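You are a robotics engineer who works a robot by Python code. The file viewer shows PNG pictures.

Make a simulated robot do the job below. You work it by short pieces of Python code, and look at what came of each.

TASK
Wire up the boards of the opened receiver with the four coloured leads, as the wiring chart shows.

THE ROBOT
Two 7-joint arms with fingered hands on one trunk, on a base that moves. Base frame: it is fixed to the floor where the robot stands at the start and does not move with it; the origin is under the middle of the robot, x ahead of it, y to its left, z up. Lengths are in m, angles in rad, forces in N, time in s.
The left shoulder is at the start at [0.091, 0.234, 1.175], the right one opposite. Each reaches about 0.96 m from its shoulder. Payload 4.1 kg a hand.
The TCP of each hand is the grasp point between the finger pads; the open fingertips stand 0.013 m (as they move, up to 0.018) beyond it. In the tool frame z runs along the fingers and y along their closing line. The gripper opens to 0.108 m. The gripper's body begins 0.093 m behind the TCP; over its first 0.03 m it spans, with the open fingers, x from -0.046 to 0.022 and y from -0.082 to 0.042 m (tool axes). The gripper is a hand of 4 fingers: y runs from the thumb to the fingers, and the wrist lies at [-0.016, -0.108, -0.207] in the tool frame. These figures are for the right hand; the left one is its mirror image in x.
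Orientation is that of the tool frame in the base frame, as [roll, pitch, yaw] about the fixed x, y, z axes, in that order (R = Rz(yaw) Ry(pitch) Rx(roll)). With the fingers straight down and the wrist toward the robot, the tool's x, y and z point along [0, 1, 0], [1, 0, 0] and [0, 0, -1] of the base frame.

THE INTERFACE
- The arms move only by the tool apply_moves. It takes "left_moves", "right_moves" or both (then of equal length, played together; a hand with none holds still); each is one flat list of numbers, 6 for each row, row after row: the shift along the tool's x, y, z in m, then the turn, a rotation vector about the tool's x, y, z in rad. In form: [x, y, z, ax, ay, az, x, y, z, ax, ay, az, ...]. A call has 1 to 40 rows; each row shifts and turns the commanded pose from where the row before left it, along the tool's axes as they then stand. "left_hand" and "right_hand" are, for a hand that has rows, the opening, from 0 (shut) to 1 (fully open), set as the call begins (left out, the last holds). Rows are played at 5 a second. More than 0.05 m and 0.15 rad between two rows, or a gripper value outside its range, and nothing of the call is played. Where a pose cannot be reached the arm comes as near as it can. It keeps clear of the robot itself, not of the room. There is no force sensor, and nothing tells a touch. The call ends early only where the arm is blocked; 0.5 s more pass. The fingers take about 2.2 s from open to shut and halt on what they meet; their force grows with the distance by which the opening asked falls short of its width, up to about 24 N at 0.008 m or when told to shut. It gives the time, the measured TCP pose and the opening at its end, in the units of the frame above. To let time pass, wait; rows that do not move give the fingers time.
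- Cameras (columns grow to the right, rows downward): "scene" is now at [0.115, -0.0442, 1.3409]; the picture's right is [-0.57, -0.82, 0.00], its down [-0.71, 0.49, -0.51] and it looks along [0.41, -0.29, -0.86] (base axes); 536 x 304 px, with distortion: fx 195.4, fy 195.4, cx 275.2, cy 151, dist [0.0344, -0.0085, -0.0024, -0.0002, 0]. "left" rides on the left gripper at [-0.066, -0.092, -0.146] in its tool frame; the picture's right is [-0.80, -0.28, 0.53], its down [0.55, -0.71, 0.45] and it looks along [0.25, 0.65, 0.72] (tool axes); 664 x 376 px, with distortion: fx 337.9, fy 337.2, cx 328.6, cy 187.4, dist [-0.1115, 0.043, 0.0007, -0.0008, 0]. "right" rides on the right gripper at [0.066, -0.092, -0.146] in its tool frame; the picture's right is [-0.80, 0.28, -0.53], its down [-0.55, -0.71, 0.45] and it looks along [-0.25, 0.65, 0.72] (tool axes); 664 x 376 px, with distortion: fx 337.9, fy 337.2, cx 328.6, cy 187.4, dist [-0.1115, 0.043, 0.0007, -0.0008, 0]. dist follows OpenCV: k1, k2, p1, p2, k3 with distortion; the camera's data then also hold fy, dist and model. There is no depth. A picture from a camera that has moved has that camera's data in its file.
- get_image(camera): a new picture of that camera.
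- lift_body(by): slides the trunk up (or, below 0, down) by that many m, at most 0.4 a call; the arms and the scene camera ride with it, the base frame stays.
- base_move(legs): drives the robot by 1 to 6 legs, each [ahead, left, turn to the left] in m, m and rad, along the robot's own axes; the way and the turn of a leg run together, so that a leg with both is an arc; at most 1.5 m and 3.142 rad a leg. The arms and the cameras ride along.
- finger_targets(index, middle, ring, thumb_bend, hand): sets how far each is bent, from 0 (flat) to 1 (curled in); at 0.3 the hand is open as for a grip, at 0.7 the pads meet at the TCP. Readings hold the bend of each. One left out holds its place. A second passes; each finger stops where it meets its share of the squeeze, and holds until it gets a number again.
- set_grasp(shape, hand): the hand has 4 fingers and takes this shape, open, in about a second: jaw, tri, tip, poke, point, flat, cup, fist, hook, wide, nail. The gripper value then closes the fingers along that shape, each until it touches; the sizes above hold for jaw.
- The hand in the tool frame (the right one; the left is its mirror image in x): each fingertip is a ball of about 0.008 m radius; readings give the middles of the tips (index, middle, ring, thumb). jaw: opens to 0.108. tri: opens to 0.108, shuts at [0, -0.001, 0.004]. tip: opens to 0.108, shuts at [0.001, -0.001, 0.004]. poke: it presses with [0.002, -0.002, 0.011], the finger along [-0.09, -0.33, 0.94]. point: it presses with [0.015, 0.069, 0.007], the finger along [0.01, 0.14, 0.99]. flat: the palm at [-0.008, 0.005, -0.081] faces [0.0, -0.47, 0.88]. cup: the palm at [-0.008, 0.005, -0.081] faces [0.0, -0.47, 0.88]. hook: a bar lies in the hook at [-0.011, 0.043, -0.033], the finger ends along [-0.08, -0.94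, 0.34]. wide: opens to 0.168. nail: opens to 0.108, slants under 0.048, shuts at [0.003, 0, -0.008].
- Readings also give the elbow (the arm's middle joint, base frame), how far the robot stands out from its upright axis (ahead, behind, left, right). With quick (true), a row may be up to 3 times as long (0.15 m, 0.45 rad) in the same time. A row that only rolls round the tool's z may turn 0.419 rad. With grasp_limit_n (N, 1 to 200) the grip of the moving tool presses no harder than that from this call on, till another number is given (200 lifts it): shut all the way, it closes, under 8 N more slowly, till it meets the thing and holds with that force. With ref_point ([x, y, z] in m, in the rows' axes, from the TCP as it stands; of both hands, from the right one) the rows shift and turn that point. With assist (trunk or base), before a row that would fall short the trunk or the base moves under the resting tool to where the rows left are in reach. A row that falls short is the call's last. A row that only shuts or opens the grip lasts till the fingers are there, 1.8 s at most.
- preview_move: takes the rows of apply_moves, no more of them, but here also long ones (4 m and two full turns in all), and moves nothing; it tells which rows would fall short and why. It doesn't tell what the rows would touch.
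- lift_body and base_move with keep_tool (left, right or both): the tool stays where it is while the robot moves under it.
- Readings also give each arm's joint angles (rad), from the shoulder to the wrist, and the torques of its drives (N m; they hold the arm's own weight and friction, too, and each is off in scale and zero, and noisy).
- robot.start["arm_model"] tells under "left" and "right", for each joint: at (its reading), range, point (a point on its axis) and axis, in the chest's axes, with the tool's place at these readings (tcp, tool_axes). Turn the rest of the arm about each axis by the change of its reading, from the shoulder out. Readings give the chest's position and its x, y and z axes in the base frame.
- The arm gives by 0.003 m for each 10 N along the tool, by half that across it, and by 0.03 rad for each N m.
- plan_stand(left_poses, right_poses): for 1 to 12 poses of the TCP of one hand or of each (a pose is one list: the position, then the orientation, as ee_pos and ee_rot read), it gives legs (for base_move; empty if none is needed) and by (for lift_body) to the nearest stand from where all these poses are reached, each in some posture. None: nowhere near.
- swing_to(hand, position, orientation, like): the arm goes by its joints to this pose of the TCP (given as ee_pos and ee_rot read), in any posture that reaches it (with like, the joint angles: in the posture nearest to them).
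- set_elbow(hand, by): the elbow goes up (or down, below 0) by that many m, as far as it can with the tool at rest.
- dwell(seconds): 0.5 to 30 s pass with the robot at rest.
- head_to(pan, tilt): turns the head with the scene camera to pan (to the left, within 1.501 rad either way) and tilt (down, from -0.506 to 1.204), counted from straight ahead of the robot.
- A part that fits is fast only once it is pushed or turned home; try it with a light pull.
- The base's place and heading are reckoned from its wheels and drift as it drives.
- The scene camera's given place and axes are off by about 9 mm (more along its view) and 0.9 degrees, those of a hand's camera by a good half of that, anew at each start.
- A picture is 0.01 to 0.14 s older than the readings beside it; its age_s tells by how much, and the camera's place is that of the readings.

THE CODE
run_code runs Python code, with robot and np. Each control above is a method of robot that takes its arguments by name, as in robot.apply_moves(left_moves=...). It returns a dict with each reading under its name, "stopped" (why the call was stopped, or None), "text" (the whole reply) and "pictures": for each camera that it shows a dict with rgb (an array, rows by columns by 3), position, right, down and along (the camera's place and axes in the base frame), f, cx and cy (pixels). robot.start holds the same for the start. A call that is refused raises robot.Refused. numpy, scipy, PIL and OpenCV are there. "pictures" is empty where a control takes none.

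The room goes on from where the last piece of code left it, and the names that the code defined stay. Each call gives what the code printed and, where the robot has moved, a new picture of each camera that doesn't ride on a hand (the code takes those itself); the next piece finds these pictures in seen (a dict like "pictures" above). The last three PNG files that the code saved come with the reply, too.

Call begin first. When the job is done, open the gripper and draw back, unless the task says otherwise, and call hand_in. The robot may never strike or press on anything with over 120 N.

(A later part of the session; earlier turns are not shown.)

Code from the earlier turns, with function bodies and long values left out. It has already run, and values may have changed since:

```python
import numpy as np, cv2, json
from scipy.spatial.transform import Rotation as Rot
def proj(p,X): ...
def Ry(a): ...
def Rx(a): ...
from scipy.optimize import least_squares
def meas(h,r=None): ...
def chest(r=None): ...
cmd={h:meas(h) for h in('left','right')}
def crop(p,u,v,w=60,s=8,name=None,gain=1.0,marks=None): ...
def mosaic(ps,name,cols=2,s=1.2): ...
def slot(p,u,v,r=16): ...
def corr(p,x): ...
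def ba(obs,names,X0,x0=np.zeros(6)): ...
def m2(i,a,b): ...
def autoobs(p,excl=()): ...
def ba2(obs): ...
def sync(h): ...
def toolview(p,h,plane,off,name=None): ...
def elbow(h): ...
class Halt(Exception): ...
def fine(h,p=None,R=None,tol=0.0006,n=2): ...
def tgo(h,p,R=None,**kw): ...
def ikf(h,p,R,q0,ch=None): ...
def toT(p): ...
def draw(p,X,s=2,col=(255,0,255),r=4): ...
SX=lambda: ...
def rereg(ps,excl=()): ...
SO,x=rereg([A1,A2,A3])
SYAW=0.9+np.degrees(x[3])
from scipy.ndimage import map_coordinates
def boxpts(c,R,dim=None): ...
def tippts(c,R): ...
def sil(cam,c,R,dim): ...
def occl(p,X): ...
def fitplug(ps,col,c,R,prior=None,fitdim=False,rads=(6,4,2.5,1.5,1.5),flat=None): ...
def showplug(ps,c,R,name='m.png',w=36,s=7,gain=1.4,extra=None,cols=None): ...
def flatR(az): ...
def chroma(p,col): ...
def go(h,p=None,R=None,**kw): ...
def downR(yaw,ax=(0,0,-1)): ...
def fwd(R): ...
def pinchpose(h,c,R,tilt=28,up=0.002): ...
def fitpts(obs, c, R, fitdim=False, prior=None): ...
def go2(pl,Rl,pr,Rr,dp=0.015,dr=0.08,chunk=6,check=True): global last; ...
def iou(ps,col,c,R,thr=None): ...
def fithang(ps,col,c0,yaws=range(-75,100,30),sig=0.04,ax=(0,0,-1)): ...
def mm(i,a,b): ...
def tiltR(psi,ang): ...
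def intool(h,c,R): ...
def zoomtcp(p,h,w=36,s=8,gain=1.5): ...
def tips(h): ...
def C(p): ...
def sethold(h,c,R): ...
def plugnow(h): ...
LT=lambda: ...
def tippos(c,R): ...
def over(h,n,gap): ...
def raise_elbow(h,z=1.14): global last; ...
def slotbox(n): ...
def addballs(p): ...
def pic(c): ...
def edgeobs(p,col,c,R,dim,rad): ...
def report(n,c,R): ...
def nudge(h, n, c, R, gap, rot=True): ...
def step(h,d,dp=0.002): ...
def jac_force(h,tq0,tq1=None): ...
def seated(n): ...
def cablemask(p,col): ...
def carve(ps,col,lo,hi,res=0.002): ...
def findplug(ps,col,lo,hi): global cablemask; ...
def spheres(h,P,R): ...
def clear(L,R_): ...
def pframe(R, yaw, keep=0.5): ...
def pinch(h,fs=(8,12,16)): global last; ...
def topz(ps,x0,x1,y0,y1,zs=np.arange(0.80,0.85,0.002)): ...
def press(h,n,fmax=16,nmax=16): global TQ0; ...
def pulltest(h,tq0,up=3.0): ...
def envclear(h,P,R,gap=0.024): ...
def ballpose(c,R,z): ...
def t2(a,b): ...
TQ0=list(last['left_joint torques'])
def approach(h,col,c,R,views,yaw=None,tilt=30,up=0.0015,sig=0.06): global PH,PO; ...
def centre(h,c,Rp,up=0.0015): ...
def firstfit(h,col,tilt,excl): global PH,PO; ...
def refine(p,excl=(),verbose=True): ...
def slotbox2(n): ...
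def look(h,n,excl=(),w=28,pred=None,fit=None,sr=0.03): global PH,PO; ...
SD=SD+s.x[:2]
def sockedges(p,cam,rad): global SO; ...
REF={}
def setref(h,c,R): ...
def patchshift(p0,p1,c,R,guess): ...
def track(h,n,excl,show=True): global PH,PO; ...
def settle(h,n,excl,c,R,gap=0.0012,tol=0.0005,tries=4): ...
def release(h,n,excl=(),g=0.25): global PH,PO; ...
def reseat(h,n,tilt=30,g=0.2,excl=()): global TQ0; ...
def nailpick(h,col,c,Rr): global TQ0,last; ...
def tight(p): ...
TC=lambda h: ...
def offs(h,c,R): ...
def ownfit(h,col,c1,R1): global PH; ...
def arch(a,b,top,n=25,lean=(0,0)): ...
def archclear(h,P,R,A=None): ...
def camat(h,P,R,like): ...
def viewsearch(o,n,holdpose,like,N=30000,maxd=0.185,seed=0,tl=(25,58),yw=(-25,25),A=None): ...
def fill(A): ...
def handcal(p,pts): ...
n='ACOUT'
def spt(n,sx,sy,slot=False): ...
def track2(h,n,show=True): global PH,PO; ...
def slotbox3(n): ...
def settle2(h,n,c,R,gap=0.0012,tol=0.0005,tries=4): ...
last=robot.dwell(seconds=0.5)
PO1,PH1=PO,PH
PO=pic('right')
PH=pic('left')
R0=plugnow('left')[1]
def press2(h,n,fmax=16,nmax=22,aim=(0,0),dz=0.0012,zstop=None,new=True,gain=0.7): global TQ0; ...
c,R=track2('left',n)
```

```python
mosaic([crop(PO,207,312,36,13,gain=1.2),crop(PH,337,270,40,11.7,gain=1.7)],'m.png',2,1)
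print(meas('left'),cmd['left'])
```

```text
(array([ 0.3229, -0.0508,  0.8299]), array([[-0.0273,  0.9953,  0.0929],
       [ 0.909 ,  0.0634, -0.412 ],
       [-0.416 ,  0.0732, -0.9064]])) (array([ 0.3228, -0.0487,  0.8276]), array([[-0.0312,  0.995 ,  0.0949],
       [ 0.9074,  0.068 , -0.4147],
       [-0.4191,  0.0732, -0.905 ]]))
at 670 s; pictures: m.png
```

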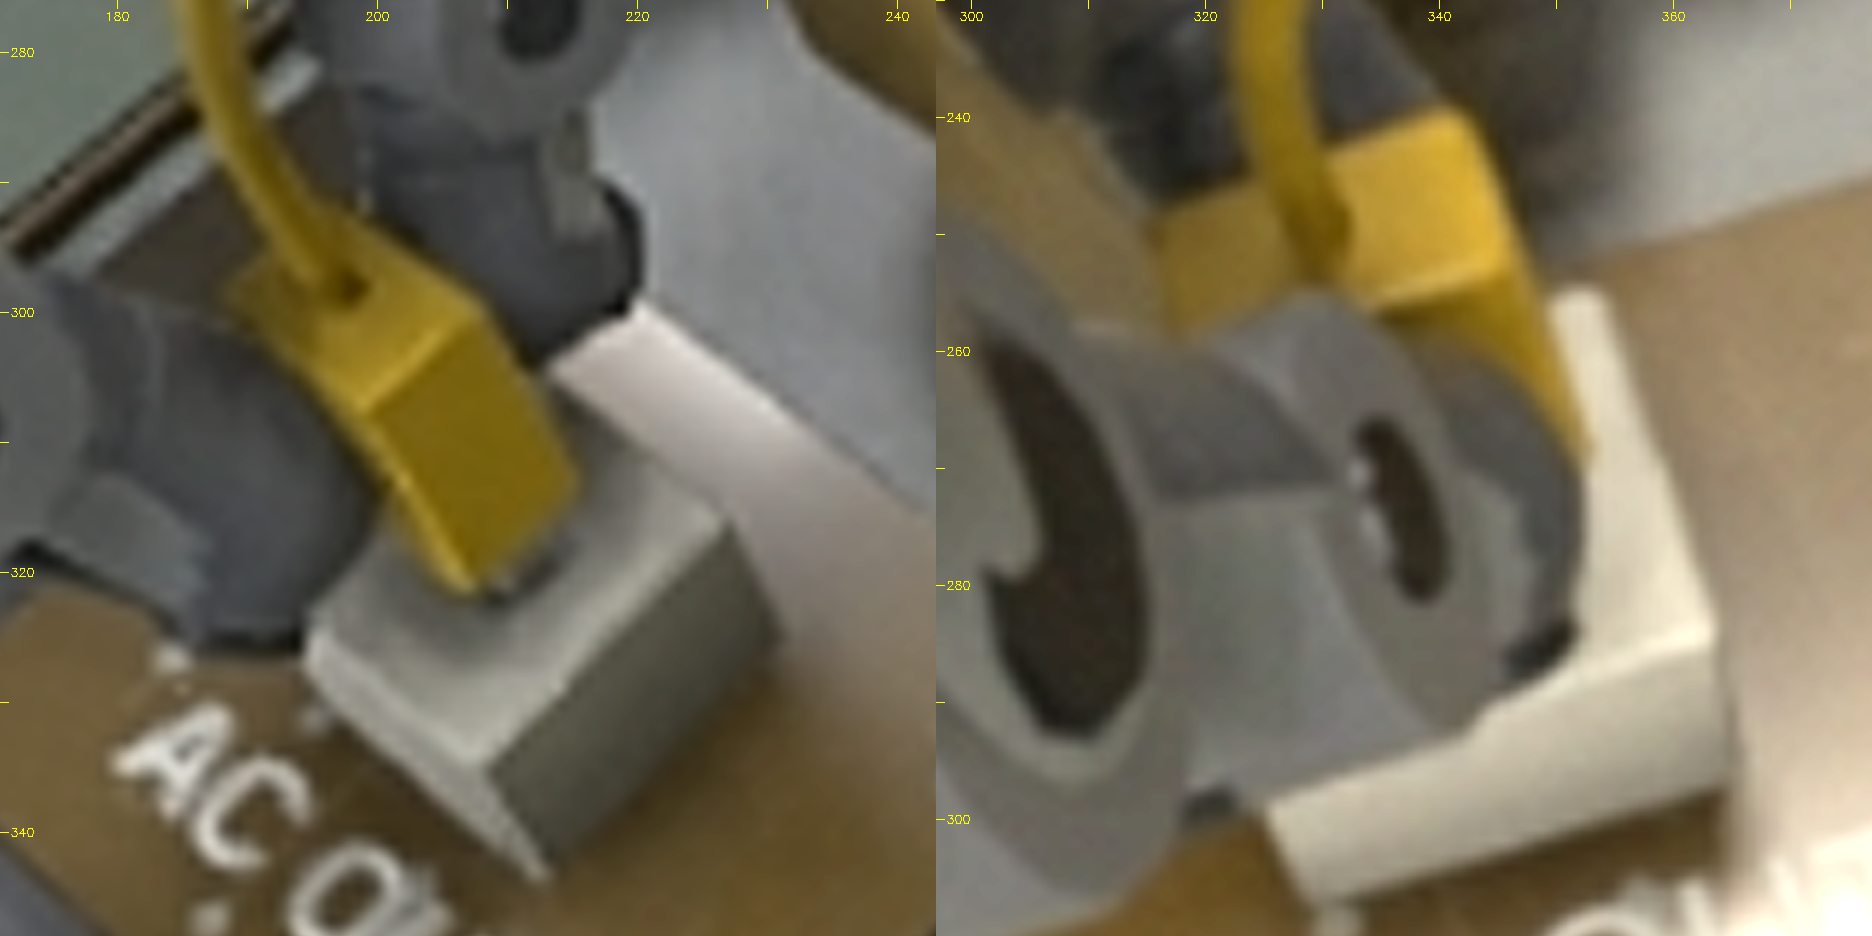

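```python
def press3(h,n,fmax=16,nmax=10,bias=(0,0),dz=0.0013):
    for k in range(nmax):
        go(h,cmd[h][0]+np.r_[bias,-dz],quiet=True);F=jac_force(h,TQ0);d=(tippos(*plugnow(h))-SO[n])*1000
        print('tip',np.round(d,1),'lag',np.round((meas(h)[0]-cmd[h][0])*1000,1),'F',np.round(F,1))
        if F[2]>fmax:break
go('left',cmd['left'][0]+[0,-0.0013,0],quiet=True)
press3('left',n,fmax=13,nmax=5,bias=(0,-0.0002));tips('left')
c,R=track2('left',n)
mosaic([crop(PO,207,312,36,13,gain=1.2),crop(PH,337,270,40,11.7,gain=1.7)],'m2.png',2,1)
```

```text
tip [ 2.2  1.4 -1.9] lag [ 2.  -0.4  4.1] F [-1.5  3.2  8.1]
tip [ 0.9  2.5 -2.7] lag [0.7 1.  4.6] F [-2.7  3.9 10.4]
tip [ 0.9  1.4 -4.2] lag [0.7 0.1 4.4] F [-1.8  3.2 12. ]
tip [ 0.7  1.4 -4.3] lag [0.4 0.2 5.6] F [-2.5  4.5 13.7]
left tips [-0.0008  0.0083  0.004 ] [-0.0013 -0.0114  0.0029] dist 0.0197 gap 0.0055
ray miss 0.0007 own shift [-1.  -1.3] tip-slot mm [ 1.6  1.3 -1.7] rot deg [ 0.1 -1.3  0.2]
at 673 s; pictures: scene, m.png, m2.png
```

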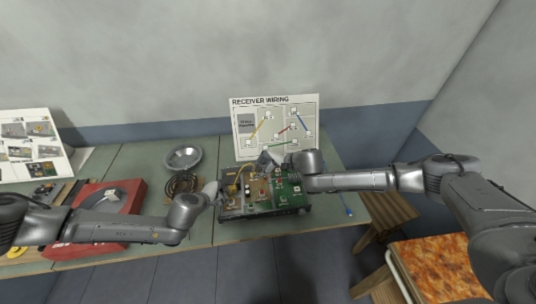

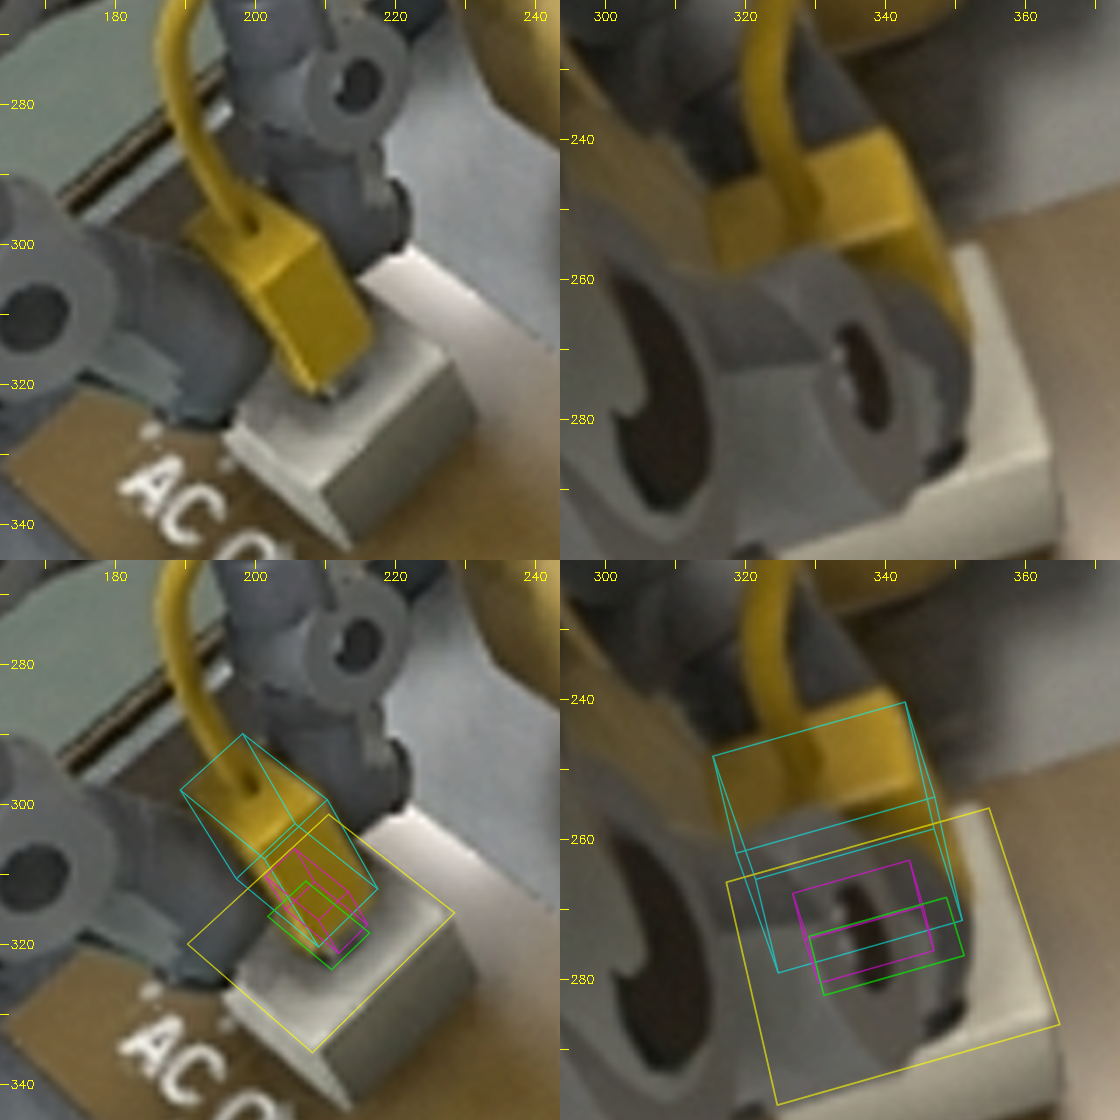

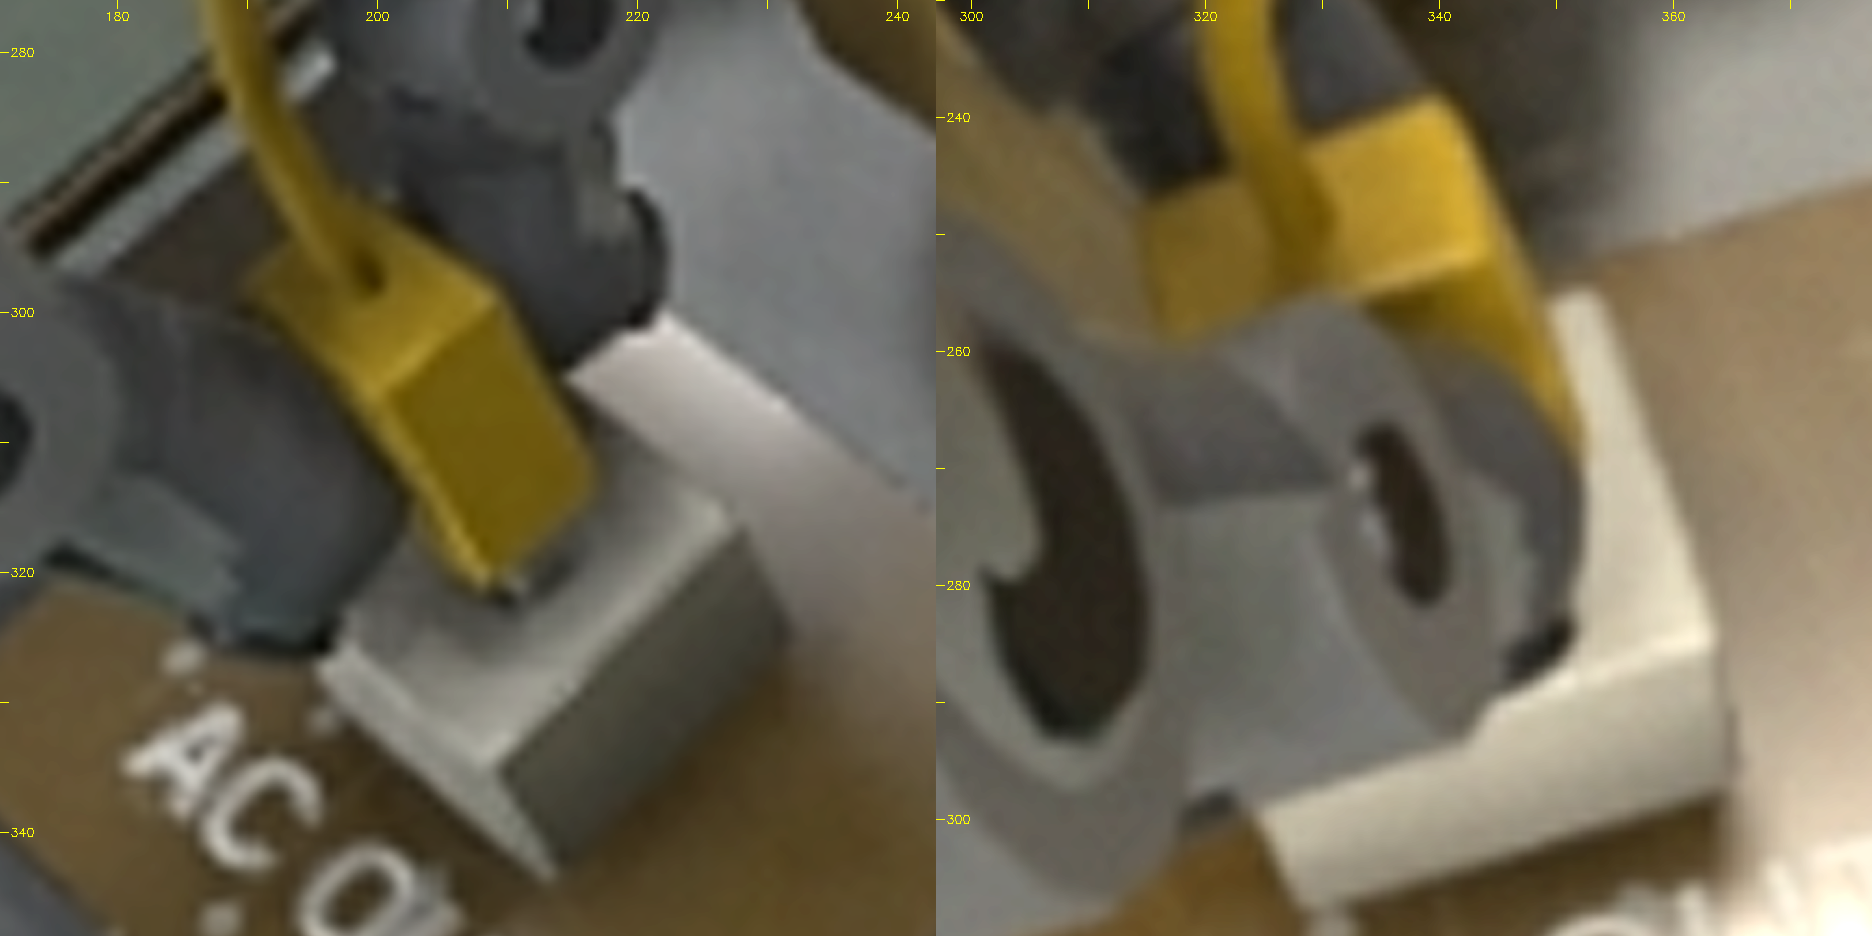

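```python
handcal(PO,[(spt(n,-1,-1),209.1,335.2),(spt(n,-1,1),228.1,316.0),(spt(n,-1,-1,1),210.5,322.9),(spt(n,-1,1,1),215.8,318.5)])
handcal(PH,[(spt(n,-1,1),353.6,254.4),(spt(n,-1,-1),363.8,284.5)])
c,R=fitpts([(PO,(-1,-1,-1),200.5,306.8),(PO,(-1,1,-1),209.2,299.1),(PO,(-1,1,1),217.3,312.9),(PO,(-1,-1,1),208.2,322),(PO,(1,-1,-1),189.5,297.8),(PO,(1,1,-1),197.9,290.6),(PH,(1,1,-1),313.8,247.5),(PH,(-1,1,-1),340.9,237.9),(PH,(-1,-1,-1),344.5,251.4)],*plugnow('left'))
report(n,c,R);print(offs('left',c,R));print(((tippts(c,R)-SO[n])*1000)[1::2])
setref('left',c,R)
showplug([PO,PH],c,R,w=36,s=8,extra=[slotbox(n),slotbox3(n)])
go('left',cmd['left'][0]+[0,0,0.003],quiet=True);print(jac_force('left',TQ0))
```

```text
before [-1.   0.2  0.3 -0.6  0.1  0.2  0.  -0.4]
after [-0.8  0.3  0.4 -0.4  0.2  0.4  0.2 -0.3] [-0.7  1.  -1.  -1.8  7.2  7.7]
before [1.2 1.1 1.1 1.9]
after [ 0.1 -0.3 -0.1  0.3] [ 2.2  0.4  0.7  0.5  0.3 -0.3]
res [-0.3 -0.1  0.3 -0.4 -0.1  0.5  0.3 -0.6 -0.5  0.2  0.3 -0.3  0.1 -0.1
 -0.1  0.4  0.2 -0. ] 
c [ 0.3249 -0.055   0.824 ] axis [-0.0286 -0.0967 -0.9949] width [-0.0099  0.9953 -0.0965] dim [0.0154 0.009  0.0188]
tip-slot mm [ 0.  -0.9 -1.1] rot deg [-5.6  1.6 -0.3]
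[ 1.7455 -2.3075 -0.7931]
[[-2.1642 -5.9209 -0.5349]
 [ 2.3337 -5.889  -0.6672]
 [-2.2633  4.0319 -1.4999]
 [ 2.2346  4.0639 -1.6321]]
[-5.9359  4.7998 13.0714]
at 674 s; pictures: scene, m.png
```

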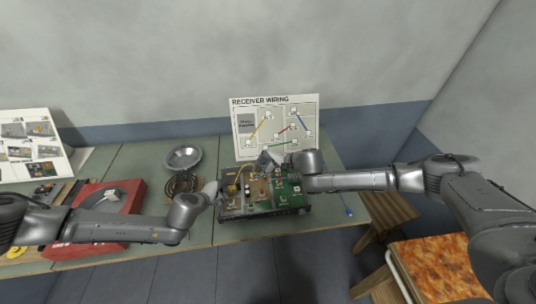

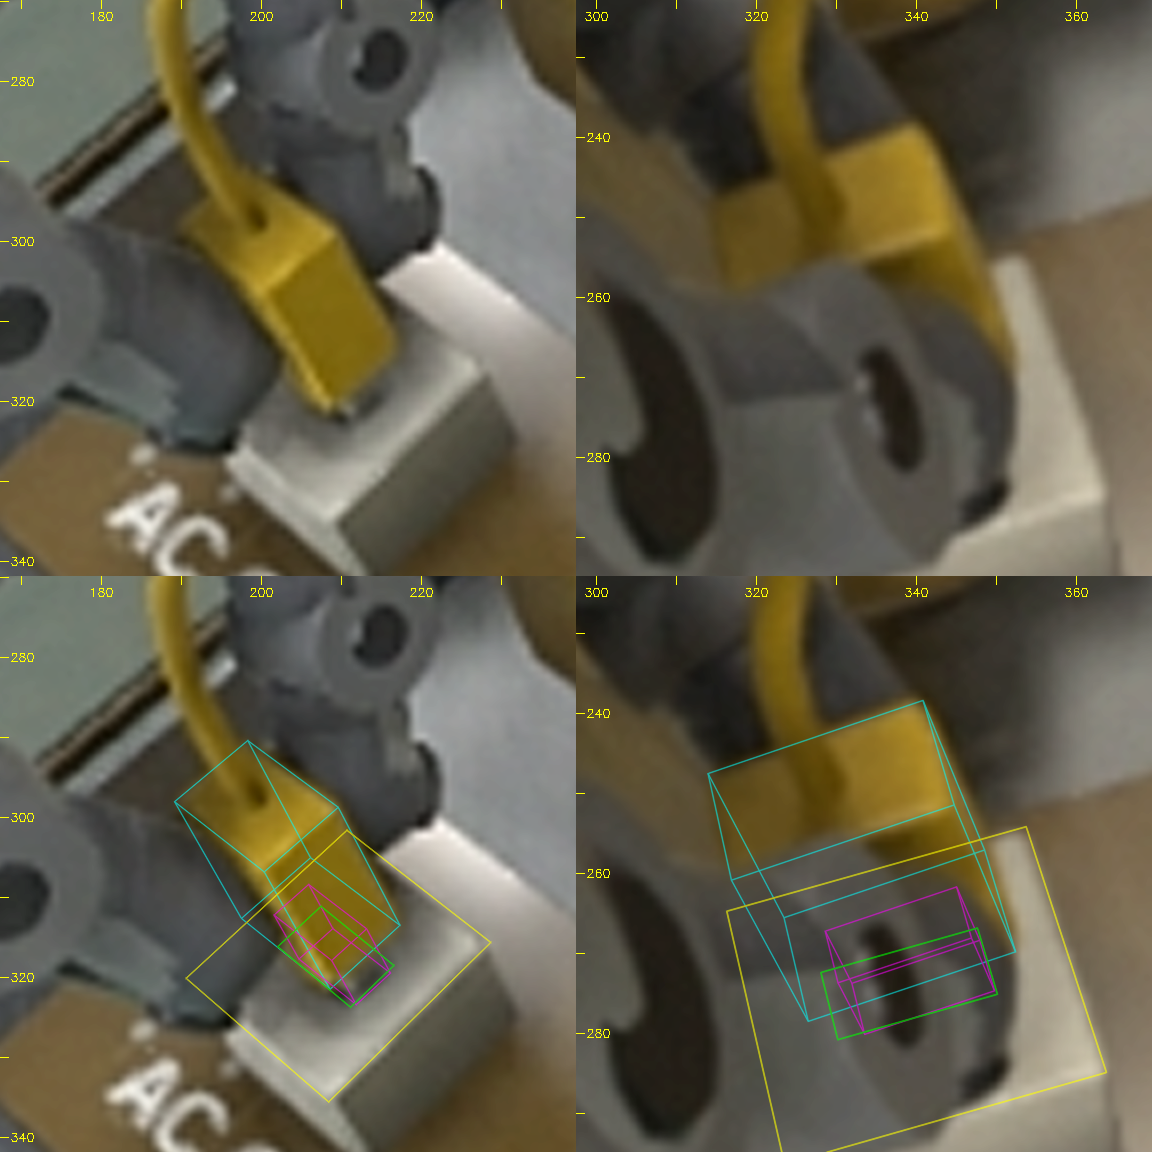

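```python
go('left',cmd['left'][0]+[0,0,0.005],dp=0.003,quiet=True);print(jac_force('left',TQ0))
# rotate about the tip so that the plug stands nearly upright (1 deg lean kept), shift left
c_,R_=plugnow('left');P,Rh=cmd['left'];tip=tippos(c_,R_);dR=Rx(4.6)@Ry(-1.0)
go('left',tip+[0,0.0008,0]+dR@(P-tip),dR@Rh,dp=0.002,dr=0.03);last=robot.dwell(seconds=0.5)
report(n,*plugnow('left'));print(jac_force('left',TQ0));tips('left')
def again(h):
    global PO,PH
    o='left' if h=='right' else 'right';a,b=PO['dx'],PH['dx'];PO=pic(o);PH=pic(h);PO['dx']=a;PH['dx']=b
again('left')
mosaic([crop(PO,207,312,36,13,gain=1.2),crop(PH,337,270,40,11.7,gain=1.7)],'m2.png',2,1)
```

```text
[-1.5246  1.9901  1.7596]
left t=675.9 p [ 0.3244 -0.0539  0.8307] err(mm) [ 2.1 -2.1 -0.2] rot err [ 0.002 -0.003  0.002] gap 0.0051 stopped None
tip-slot mm [ 1.4 -2.4  1.3] rot deg [-1.   0.5 -0.1]
[-1.092   1.1705  0.2419]
left tips [-0.0008  0.0083  0.004 ] [-0.0013 -0.0114  0.0029] dist 0.0197 gap 0.0051
at 676 s; pictures: scene, m2.png
```

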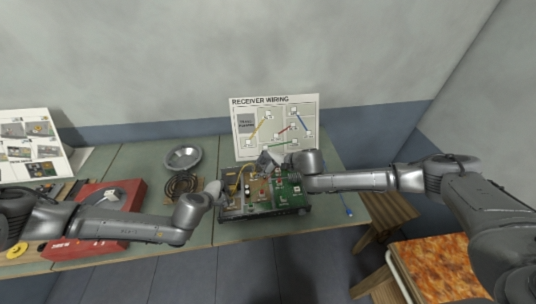

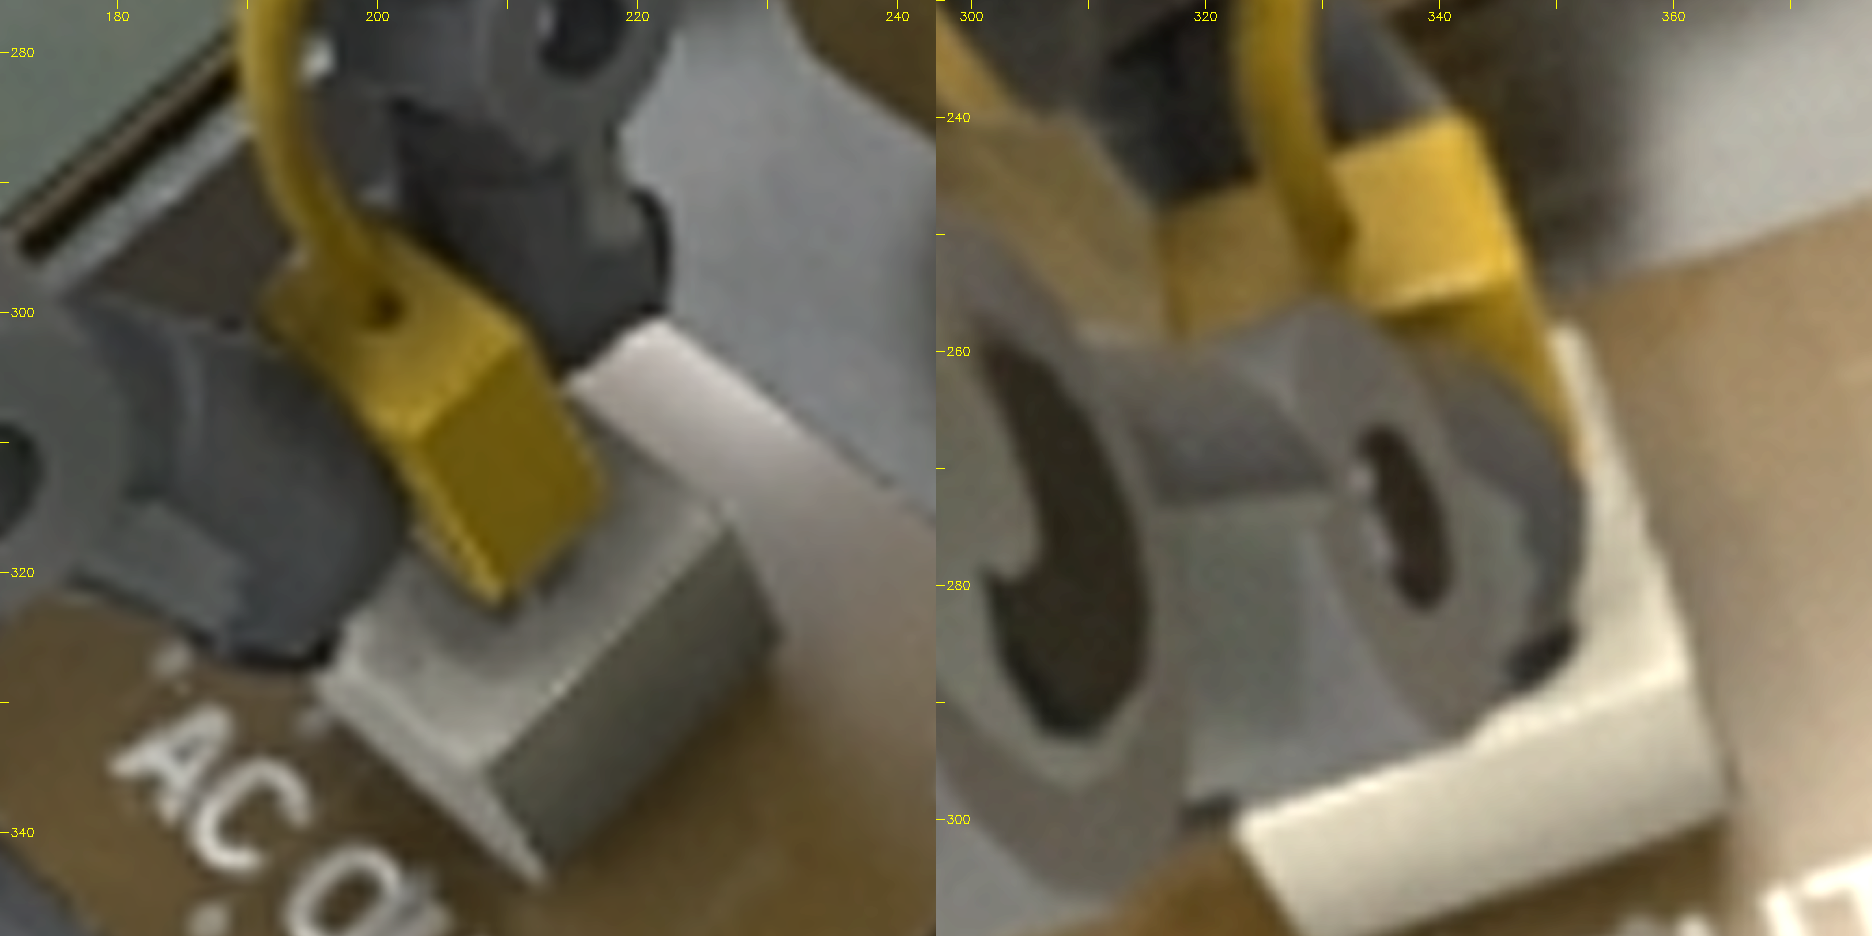

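```python
SPO=[(spt(n,-1,-1),208.2,335.4),(spt(n,-1,1),227.0,316.3),(spt(n,-1,-1,1),209.7,323.2),(spt(n,-1,1,1),215.0,318.3),(spt(n,1,-1,1),200.6,316)]
handcal(PO,SPO)
handcal(PH,[(spt(n,1,-1),322.1,300.5),(spt(n,-1,1),351.6,257.4),(spt(n,-1,-1),361.3,287.4)])
c,R=fitpts([(PO,(-1,-1,-1),202.8,309.6),(PO,(-1,1,-1),211.6,301.8),(PO,(-1,1,1),217.9,314.1),(PO,(-1,-1,1),209.2,322.9),(PO,(1,-1,-1),190.5,298.9),(PO,(1,1,-1),199.6,291.8),(PH,(1,1,-1),315.5,249),(PH,(-1,1,-1),342.6,239.6),(PH,(-1,-1,-1),346.7,253.2)],*plugnow('left'))
report(n,c,R);print(offs('left',c,R));print(((tippts(c,R)-SO[n])*1000)[1::2])
setref('left',c,R)
showplug([PO,PH],c,R,w=36,s=8,extra=[slotbox(n),slotbox3(n)])
```

```text
before [-0.9  0.2  0.6 -0.6  0.1  0.2 -0.   0.   0.8  0.4]
after [-1.   0.2  0.5 -0.7 -0.   0.1 -0.1 -0.   0.7  0.4] [-0.7  0.9 -1.4 -2.1  8.1  7.8]
before [-2.4 -3.6 -2.2 -3.5 -2.3 -3.4]
after [-0.1 -0.   0.  -0.2  0.   0.1] [ 1.1 -1.   0.7  3.4 -1.3  0.5]
res [-0.1  0.4  0.3 -0.1  0.1  0.5  0.1 -0.1 -0.2  0.7 -0.1 -0.1 -0.  -0.7
 -0.1  0.4 -0.3 -0.3] 
c [ 0.325  -0.0583  0.825 ] axis [-0.0114  0.0348 -0.9993] width [-0.0128  0.9993  0.0349] dim [0.0154 0.009  0.0188]
tip-slot mm [ 0.4 -2.  -0.2] rot deg [ 2.   0.7 -0.1]
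[ 2.2819 -1.3469 -2.2214]
[[-1.7645 -7.0072 -0.3436]
 [ 2.7348 -6.948  -0.3928]
 [-1.8923  2.9858  0.0058]
 [ 2.607   3.0451 -0.0434]]
at 676 s; pictures: m.png
```

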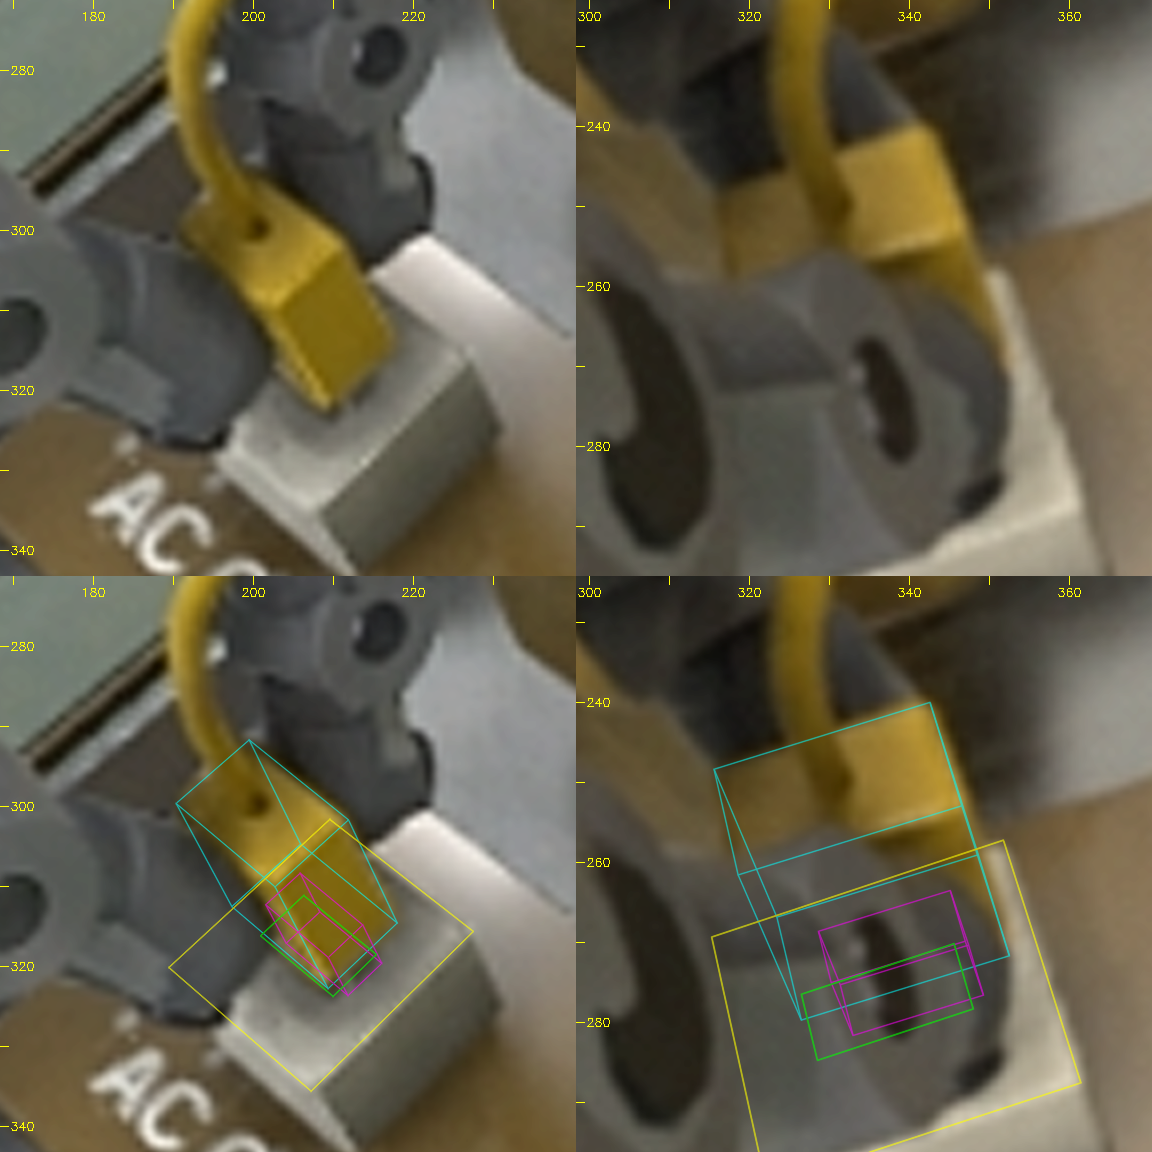

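```python
go('left',cmd['left'][0]+[-0.0003,0.0027,0.0004],dp=0.002,quiet=True);last=robot.dwell(seconds=0.5)
report(n,*plugnow('left'));print(jac_force('left',TQ0))
again('left')
mosaic([crop(PO,207,312,36,13,gain=1.2),crop(PH,337,270,40,11.7,gain=1.7)],'m2.png',2,1)
```

```text
tip-slot mm [0.4 1.3 0.3] rot deg [ 2.   0.8 -0.1]
[-1.909   1.5752  0.9044]
at 678 s; pictures: scene, m2.png
```

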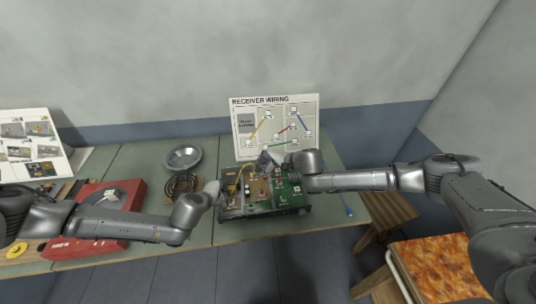

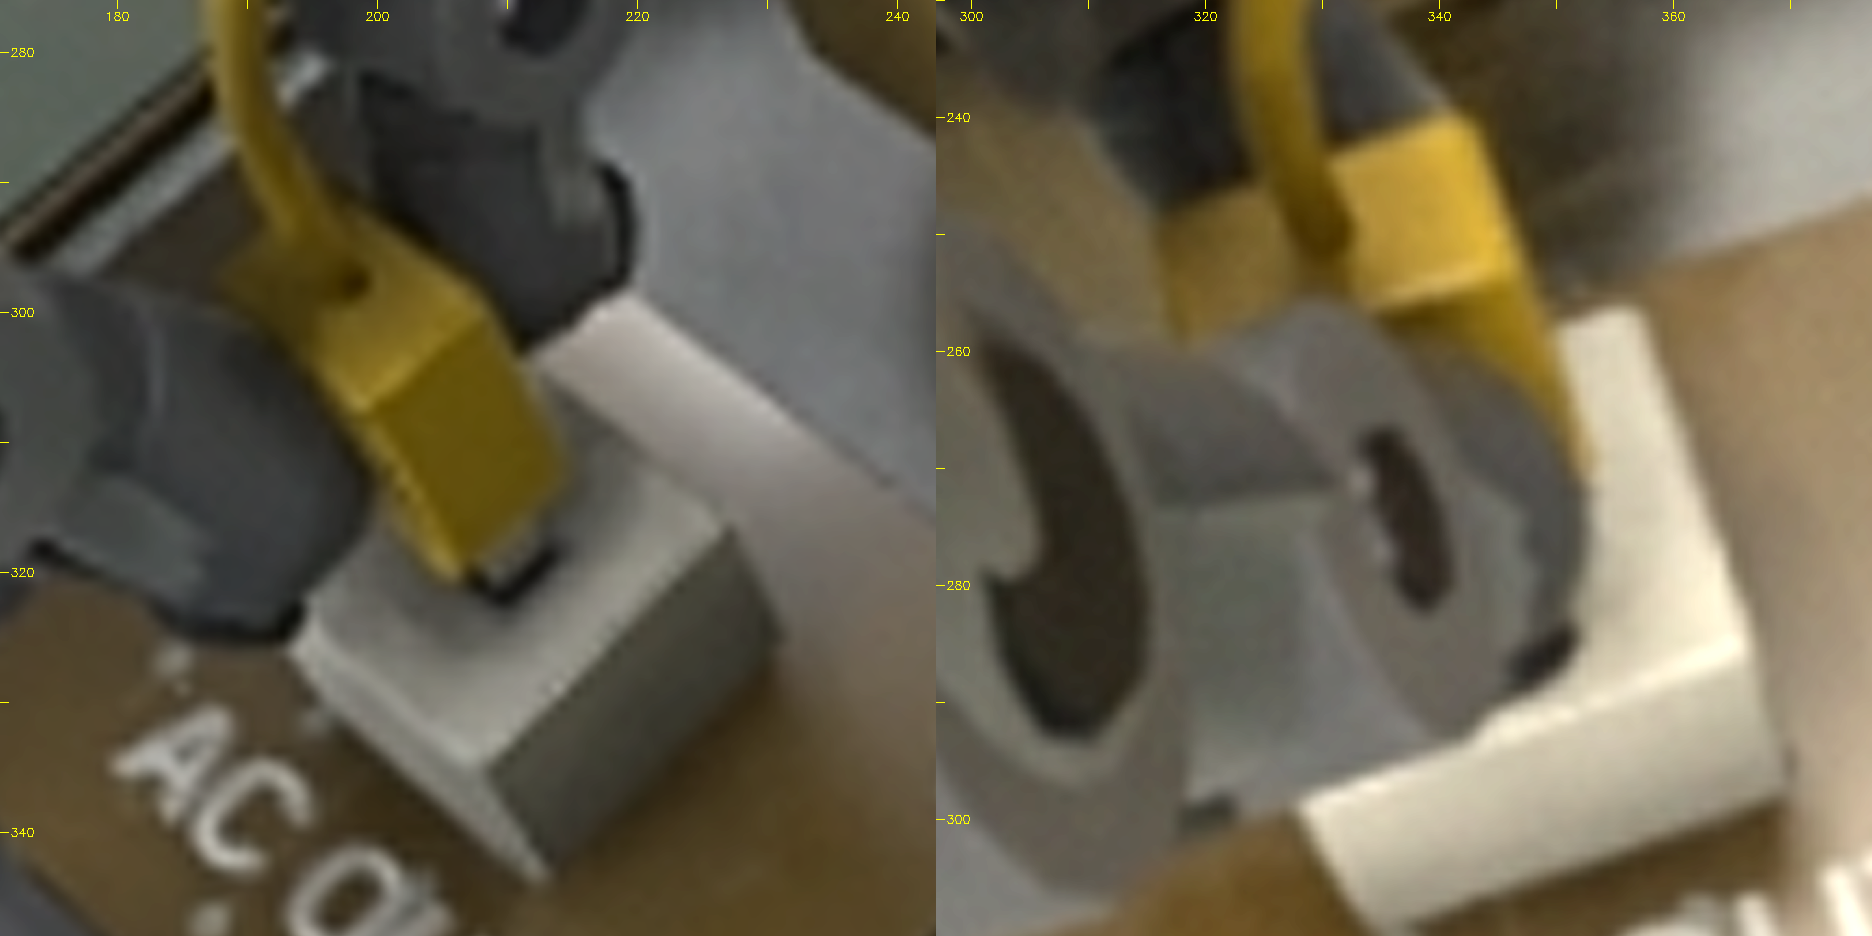

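```python
def regshift(p0,p1,m,guess=(0,0),rng=6):
    vv,uu=np.nonzero(m);g=lambda p:cv2.GaussianBlur(np.log(p['rgb'].astype('f').mean(2)+20),(0,0),0.7)
    def grad(p): a=g(p);return [cv2.Sobel(a,cv2.CV_32F,1,0,ksize=3),cv2.Sobel(a,cv2.CV_32F,0,1,ksize=3)]
    A=np.stack([b[vv,uu] for b in grad(p0)],1);B=grad(p1)
    r=lambda d:(np.stack([map_coordinates(b,[vv+d[1],uu+d[0]],order=1) for b in B],1)-A).ravel()
    guess=np.array(guess,float);best=min((np.abs(r(guess+[i,j])).sum(),i,j) for i in range(-rng,rng+1) for j in range(-rng,rng+1))
    return least_squares(r,guess+best[1:]+0.01,loss='soft_l1',f_scale=0.1).x
def sockmask(p,n,c,R,h):
    cam=C(p);X=np.array([SO[n]+downR(SYAW)@[sx*(SD[0]/2+0.002),sy*(SD[1]/2+0.002),z] for sx in(-1,1) for sy in(-1,1) for z in(-0.001,0.010)])
    m=np.zeros(p['rgb'].shape[:2],'uint8');cv2.fillConvexPoly(m,cv2.convexHull(np.round(proj(cam,X)).astype('int32')),1)
    k=np.zeros_like(m);cv2.fillConvexPoly(k,cv2.convexHull(np.round(proj(cam,np.vstack([boxpts(c,R),tippts(c,R),boxpts(c-[0,0,0.006],R)]))).astype('int32')),1)
    P,Rh=p['hands'][h];tp=P+p['tips'][h][[0,3]]@Rh.T
    for t in tp:
        for q,rr in((t,0.0095),(t-Rh[:,2]*0.01+(t-tp.mean(0))*0.6,0.012),(t-Rh[:,2]*0.02+(t-tp.mean(0))*1.4,0.012)):
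            u,v=proj(cam,q)[0];cv2.circle(k,(int(u),int(v)),int(338*rr/np.linalg.norm(q-cam['position'])),1,-1)
    k=cv2.dilate(k,np.ones((5,5),'uint8'));return (m>0)&(k==0)
def setref3(h,n,c,R):
    setref(h,c,R);REF[h]['masks']=[sockmask(p,n,c,R,h) for p in (PO,PH)];REF[h]['g']=[np.zeros(2),np.zeros(2)];REF[h]['gp']=np.zeros(2)
def track3(h,n,new=True):
    global PO,PH
    ref=REF[h]
    if new:again(h)
    A=[];b=[];info=[]
    for i,(p0,p1,m) in enumerate(zip(ref['ps'],[PO,PH],ref['masks'])):
        ds=regshift(p0,p1,m,np.round(ref['g'][i]));ref['g'][i]=ds
        dp_=patchshift(p0,p1,ref['c'],ref['R'],np.round(ref['gp']) if i==0 else np.zeros(2))
        if i==0:ref['gp']=dp_
        J=lambda X:np.stack([(proj(C(p0),X+e*1e-3)[0]-proj(C(p0),X)[0]) for e in np.eye(3)],1)
        Jp,Js=J(ref['c']),J(SO[n]);k=np.linalg.norm(Jp)/np.linalg.norm(Js)
        if i==0:A.append(Jp);b.append(dp_-ds)
        else:A.append(Js);b.append(dp_/k-ds)
        info+= [np.round(ds,1),np.round(dp_,1)]
    A=np.vstack(A);b=np.concatenate(b);d=np.linalg.lstsq(A,b,rcond=None)[0]
    c=ref['c']+d/1000;t=(tippos(c,ref['R'])-SO[n])*1000
    print('tip',np.round(t,1),'res',np.round(np.abs(A@d-b).max(),1),'shifts',*info,'F',np.round(jac_force(h,TQ0),1));return t
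cur=(PO,PH);PO,PH=REF['left']['ps'];setref3('left',n,REF['left']['c'],REF['left']['R']);PO,PH=cur
print([m.sum() for m in REF['left']['masks']])
t=track3('left',n,new=False)
ims=[]
for p,m in zip(REF['left']['ps'],REF['left']['masks']):
    q=dict(p);im=p['rgb'].copy();im[m,0]=255;q['rgb']=im;ims.append(crop(q,*proj(C(p),SO[n])[0],40,6))
mosaic(ims,'m2.png',2,1)
```

```text
[np.int64(528), np.int64(481)]
tip [-0.   1.1  0.3] res 0.1 shifts [0.1 0. ] [-2.9 -2. ] [ 5.1 -1.9] [0.1 0.1] F [-1.9  1.6  0.9]
at 678 s; pictures: m2.png
```

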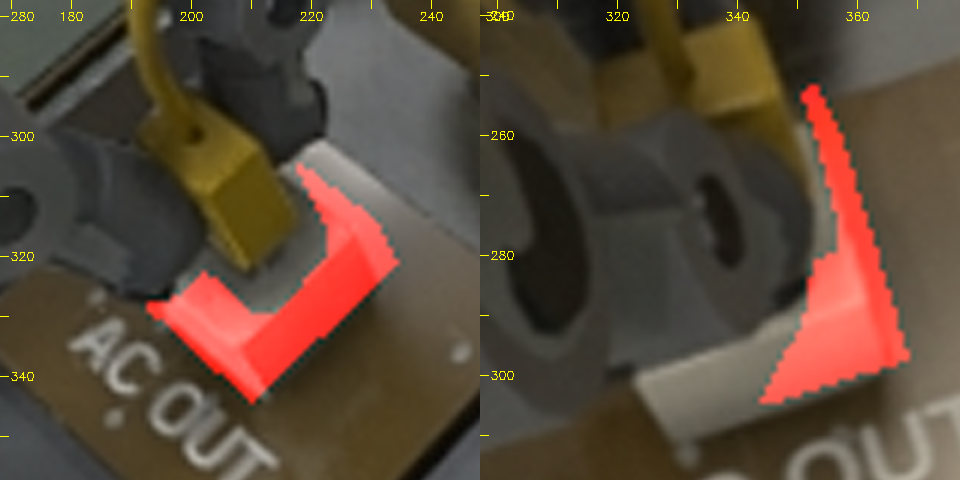

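```python
def mv(h,d): go(h,cmd[h][0]+np.array(d)/1000,dp=0.003,quiet=True)
mv('left',(0,-0.4,-0.5));t=track3('left',n)
for k in range(6):
    mv('left',(0,0,-1));t=track3('left',n)
    if jac_force('left',TQ0)[2]>6:break
mosaic([crop(PO,207,312,36,13,gain=1.2),crop(PH,337,270,40,11.7,gain=1.7)],'m2.png',2,1)
```

```text
tip [-0.2  0.6  0.4] res 0.2 shifts [-0.2 -0.1] [-2.9 -1.7] [ 4.1 -1.8] [0.1 0.1] F [-1.8  2.2  1.6]
tip [-0.3  0.6 -0.2] res 0.1 shifts [-0.1 -0.1] [-2.7 -1.3] [ 3.8 -2.5] [ 0.  -0.1] F [-0.5  1.5  1.3]
tip [-0.3  0.1 -0.6] res 0.1 shifts [-0.1 -0.1] [-2.3 -0.6] [ 2.9 -2.7] [-0.  -0.1] F [-1.2  1.7  2.7]
tip [-0.5  0.1 -1.4] res 0.1 shifts [ 0.2 -0.1] [-1.8  0.1] [ 2.4 -3.6] [-0.1 -0.3] F [-0.8  2.8  4. ]
tip [-0.3  0.5 -1.7] res 0.1 shifts [ 0.1 -0.2] [-1.9  0. ] [ 3.  -3.8] [-0.2 -0.3] F [-2.7  2.9  6.4]
at 681 s; pictures: scene, m2.png
```

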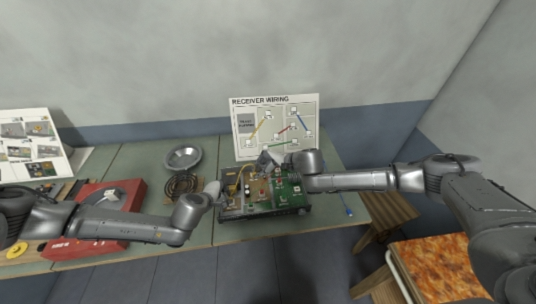

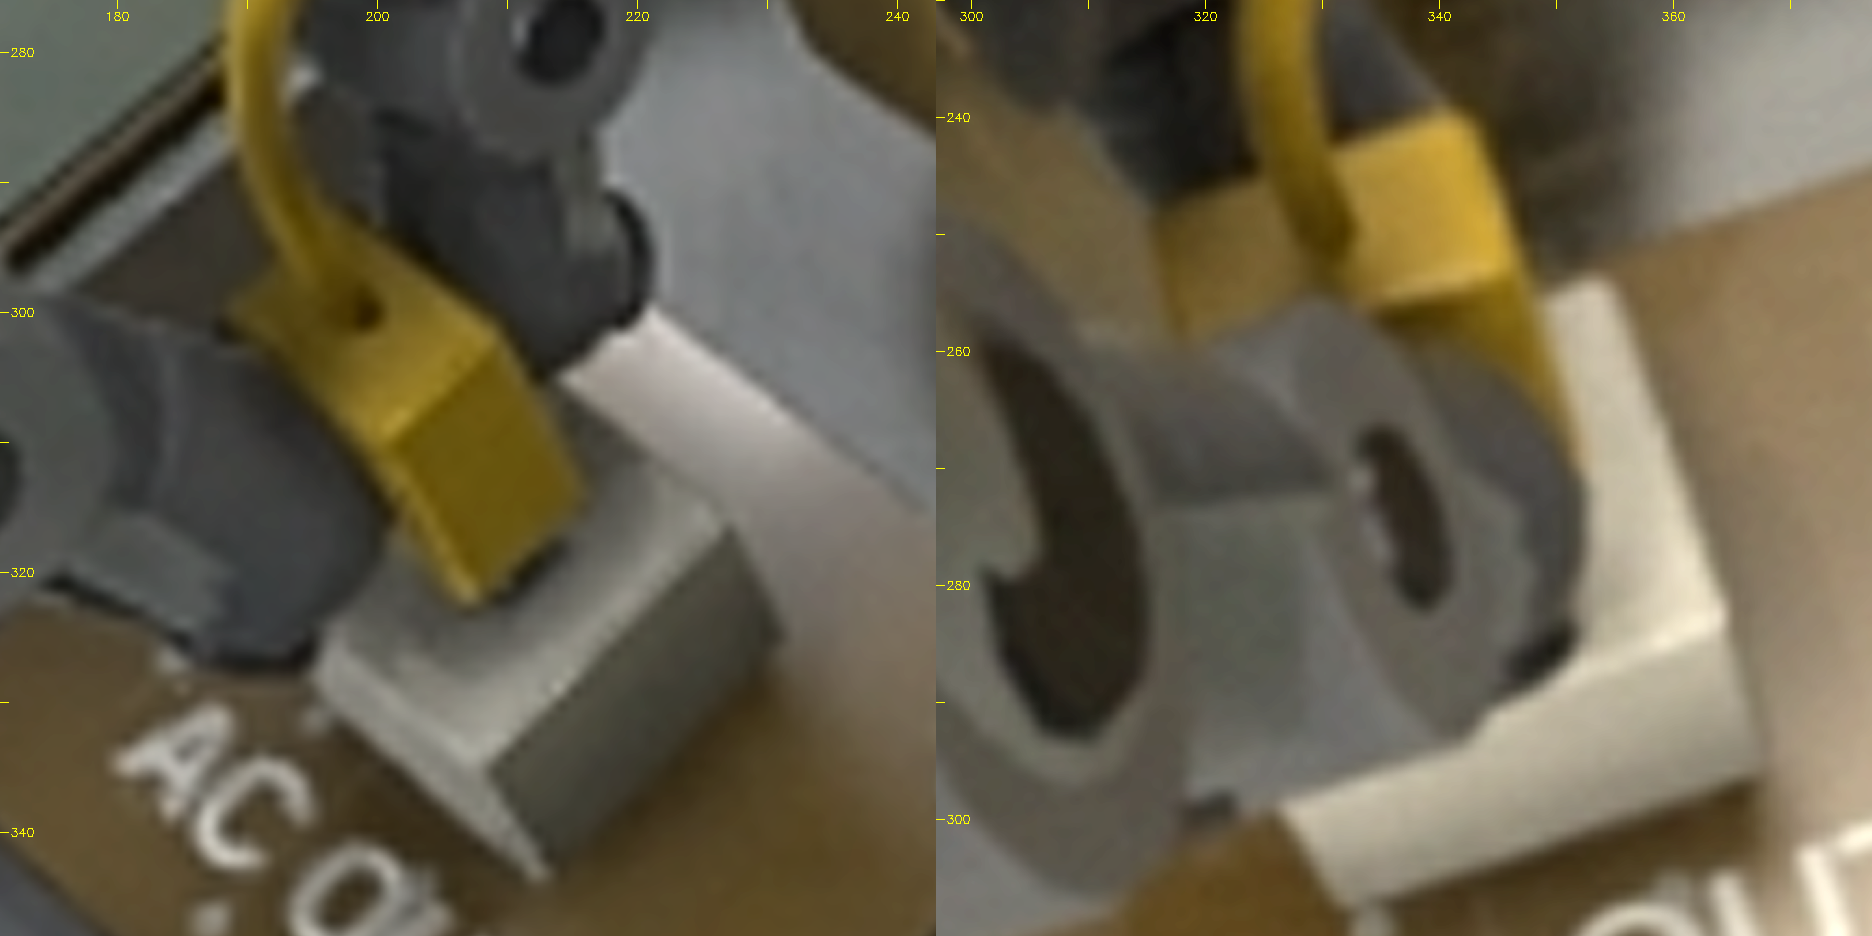

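```python
def vpress(h,n,t,aim=(0,0),fmax=16,nmax=10,dz=1.0,zstop=None):
    for k in range(nmax):
        e=np.clip(0.6*(t[:2]-aim),-0.6,0.6);mv(h,(-e[0],-e[1],-dz));t=track3(h,n)
        if jac_force(h,TQ0)[2]>fmax or (zstop and t[2]<zstop):break
    return t
t=vpress('left',n,t,aim=(-0.1,0.4),fmax=13.5,nmax=7);tips('left')
mosaic([crop(PO,207,312,36,13,gain=1.2),crop(PH,337,270,40,11.7,gain=1.7)],'m2.png',2,1)
```

```text
tip [-0.3  0.7 -2.1] res 0.1 shifts [ 0.  -0.2] [-1.9  0.1] [ 3.2 -4.2] [-0.2 -0.3] F [-1.1  1.5  4.9]
tip [-0.3  0.7 -2.5] res 0.1 shifts [ 0.1 -0.3] [-1.8  0.3] [ 3.2 -4.6] [-0.1 -0.4] F [-3.4  3.4  8.2]
tip [-0.2  0.7 -3.2] res 0.0 shifts [0.8 0.1] [-0.8  1.1] [ 2.6 -5.3] [-0.3 -0.5] F [-3.   2.7  9.7]
tip [-0.2  0.1 -3.3] res 0.1 shifts [1.  0.1] [-0.   1.7] [ 1.6 -5.2] [-0.3 -0.6] F [-2.4  2.8 10.3]
tip [ 0.2  0.2 -3.5] res 0.0 shifts [1.2 0.1] [0.5 1.2] [ 1.9 -4.8] [-0.4 -0.5] F [-2.6  1.8  9.2]
tip [ 0.1  0.4 -4.1] res 0.0 shifts [1.1 0.2] [0.4 1.7] [ 1.8 -5.5] [-0.4 -0.6] F [-1.3  1.3  8.7]
tip [-0.   0.7 -6.7] res 0.3 shifts [0.8 0.2] [0.8 3.6] [ 1.4 -7.7] [-0.4 -0.5] F [-2.4  1.7  8.8]
left tips [-0.0008  0.0083  0.004 ] [-0.0013 -0.0114  0.0029] dist 0.0197 gap 0.0058
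at 686 s; pictures: scene, m2.png
```

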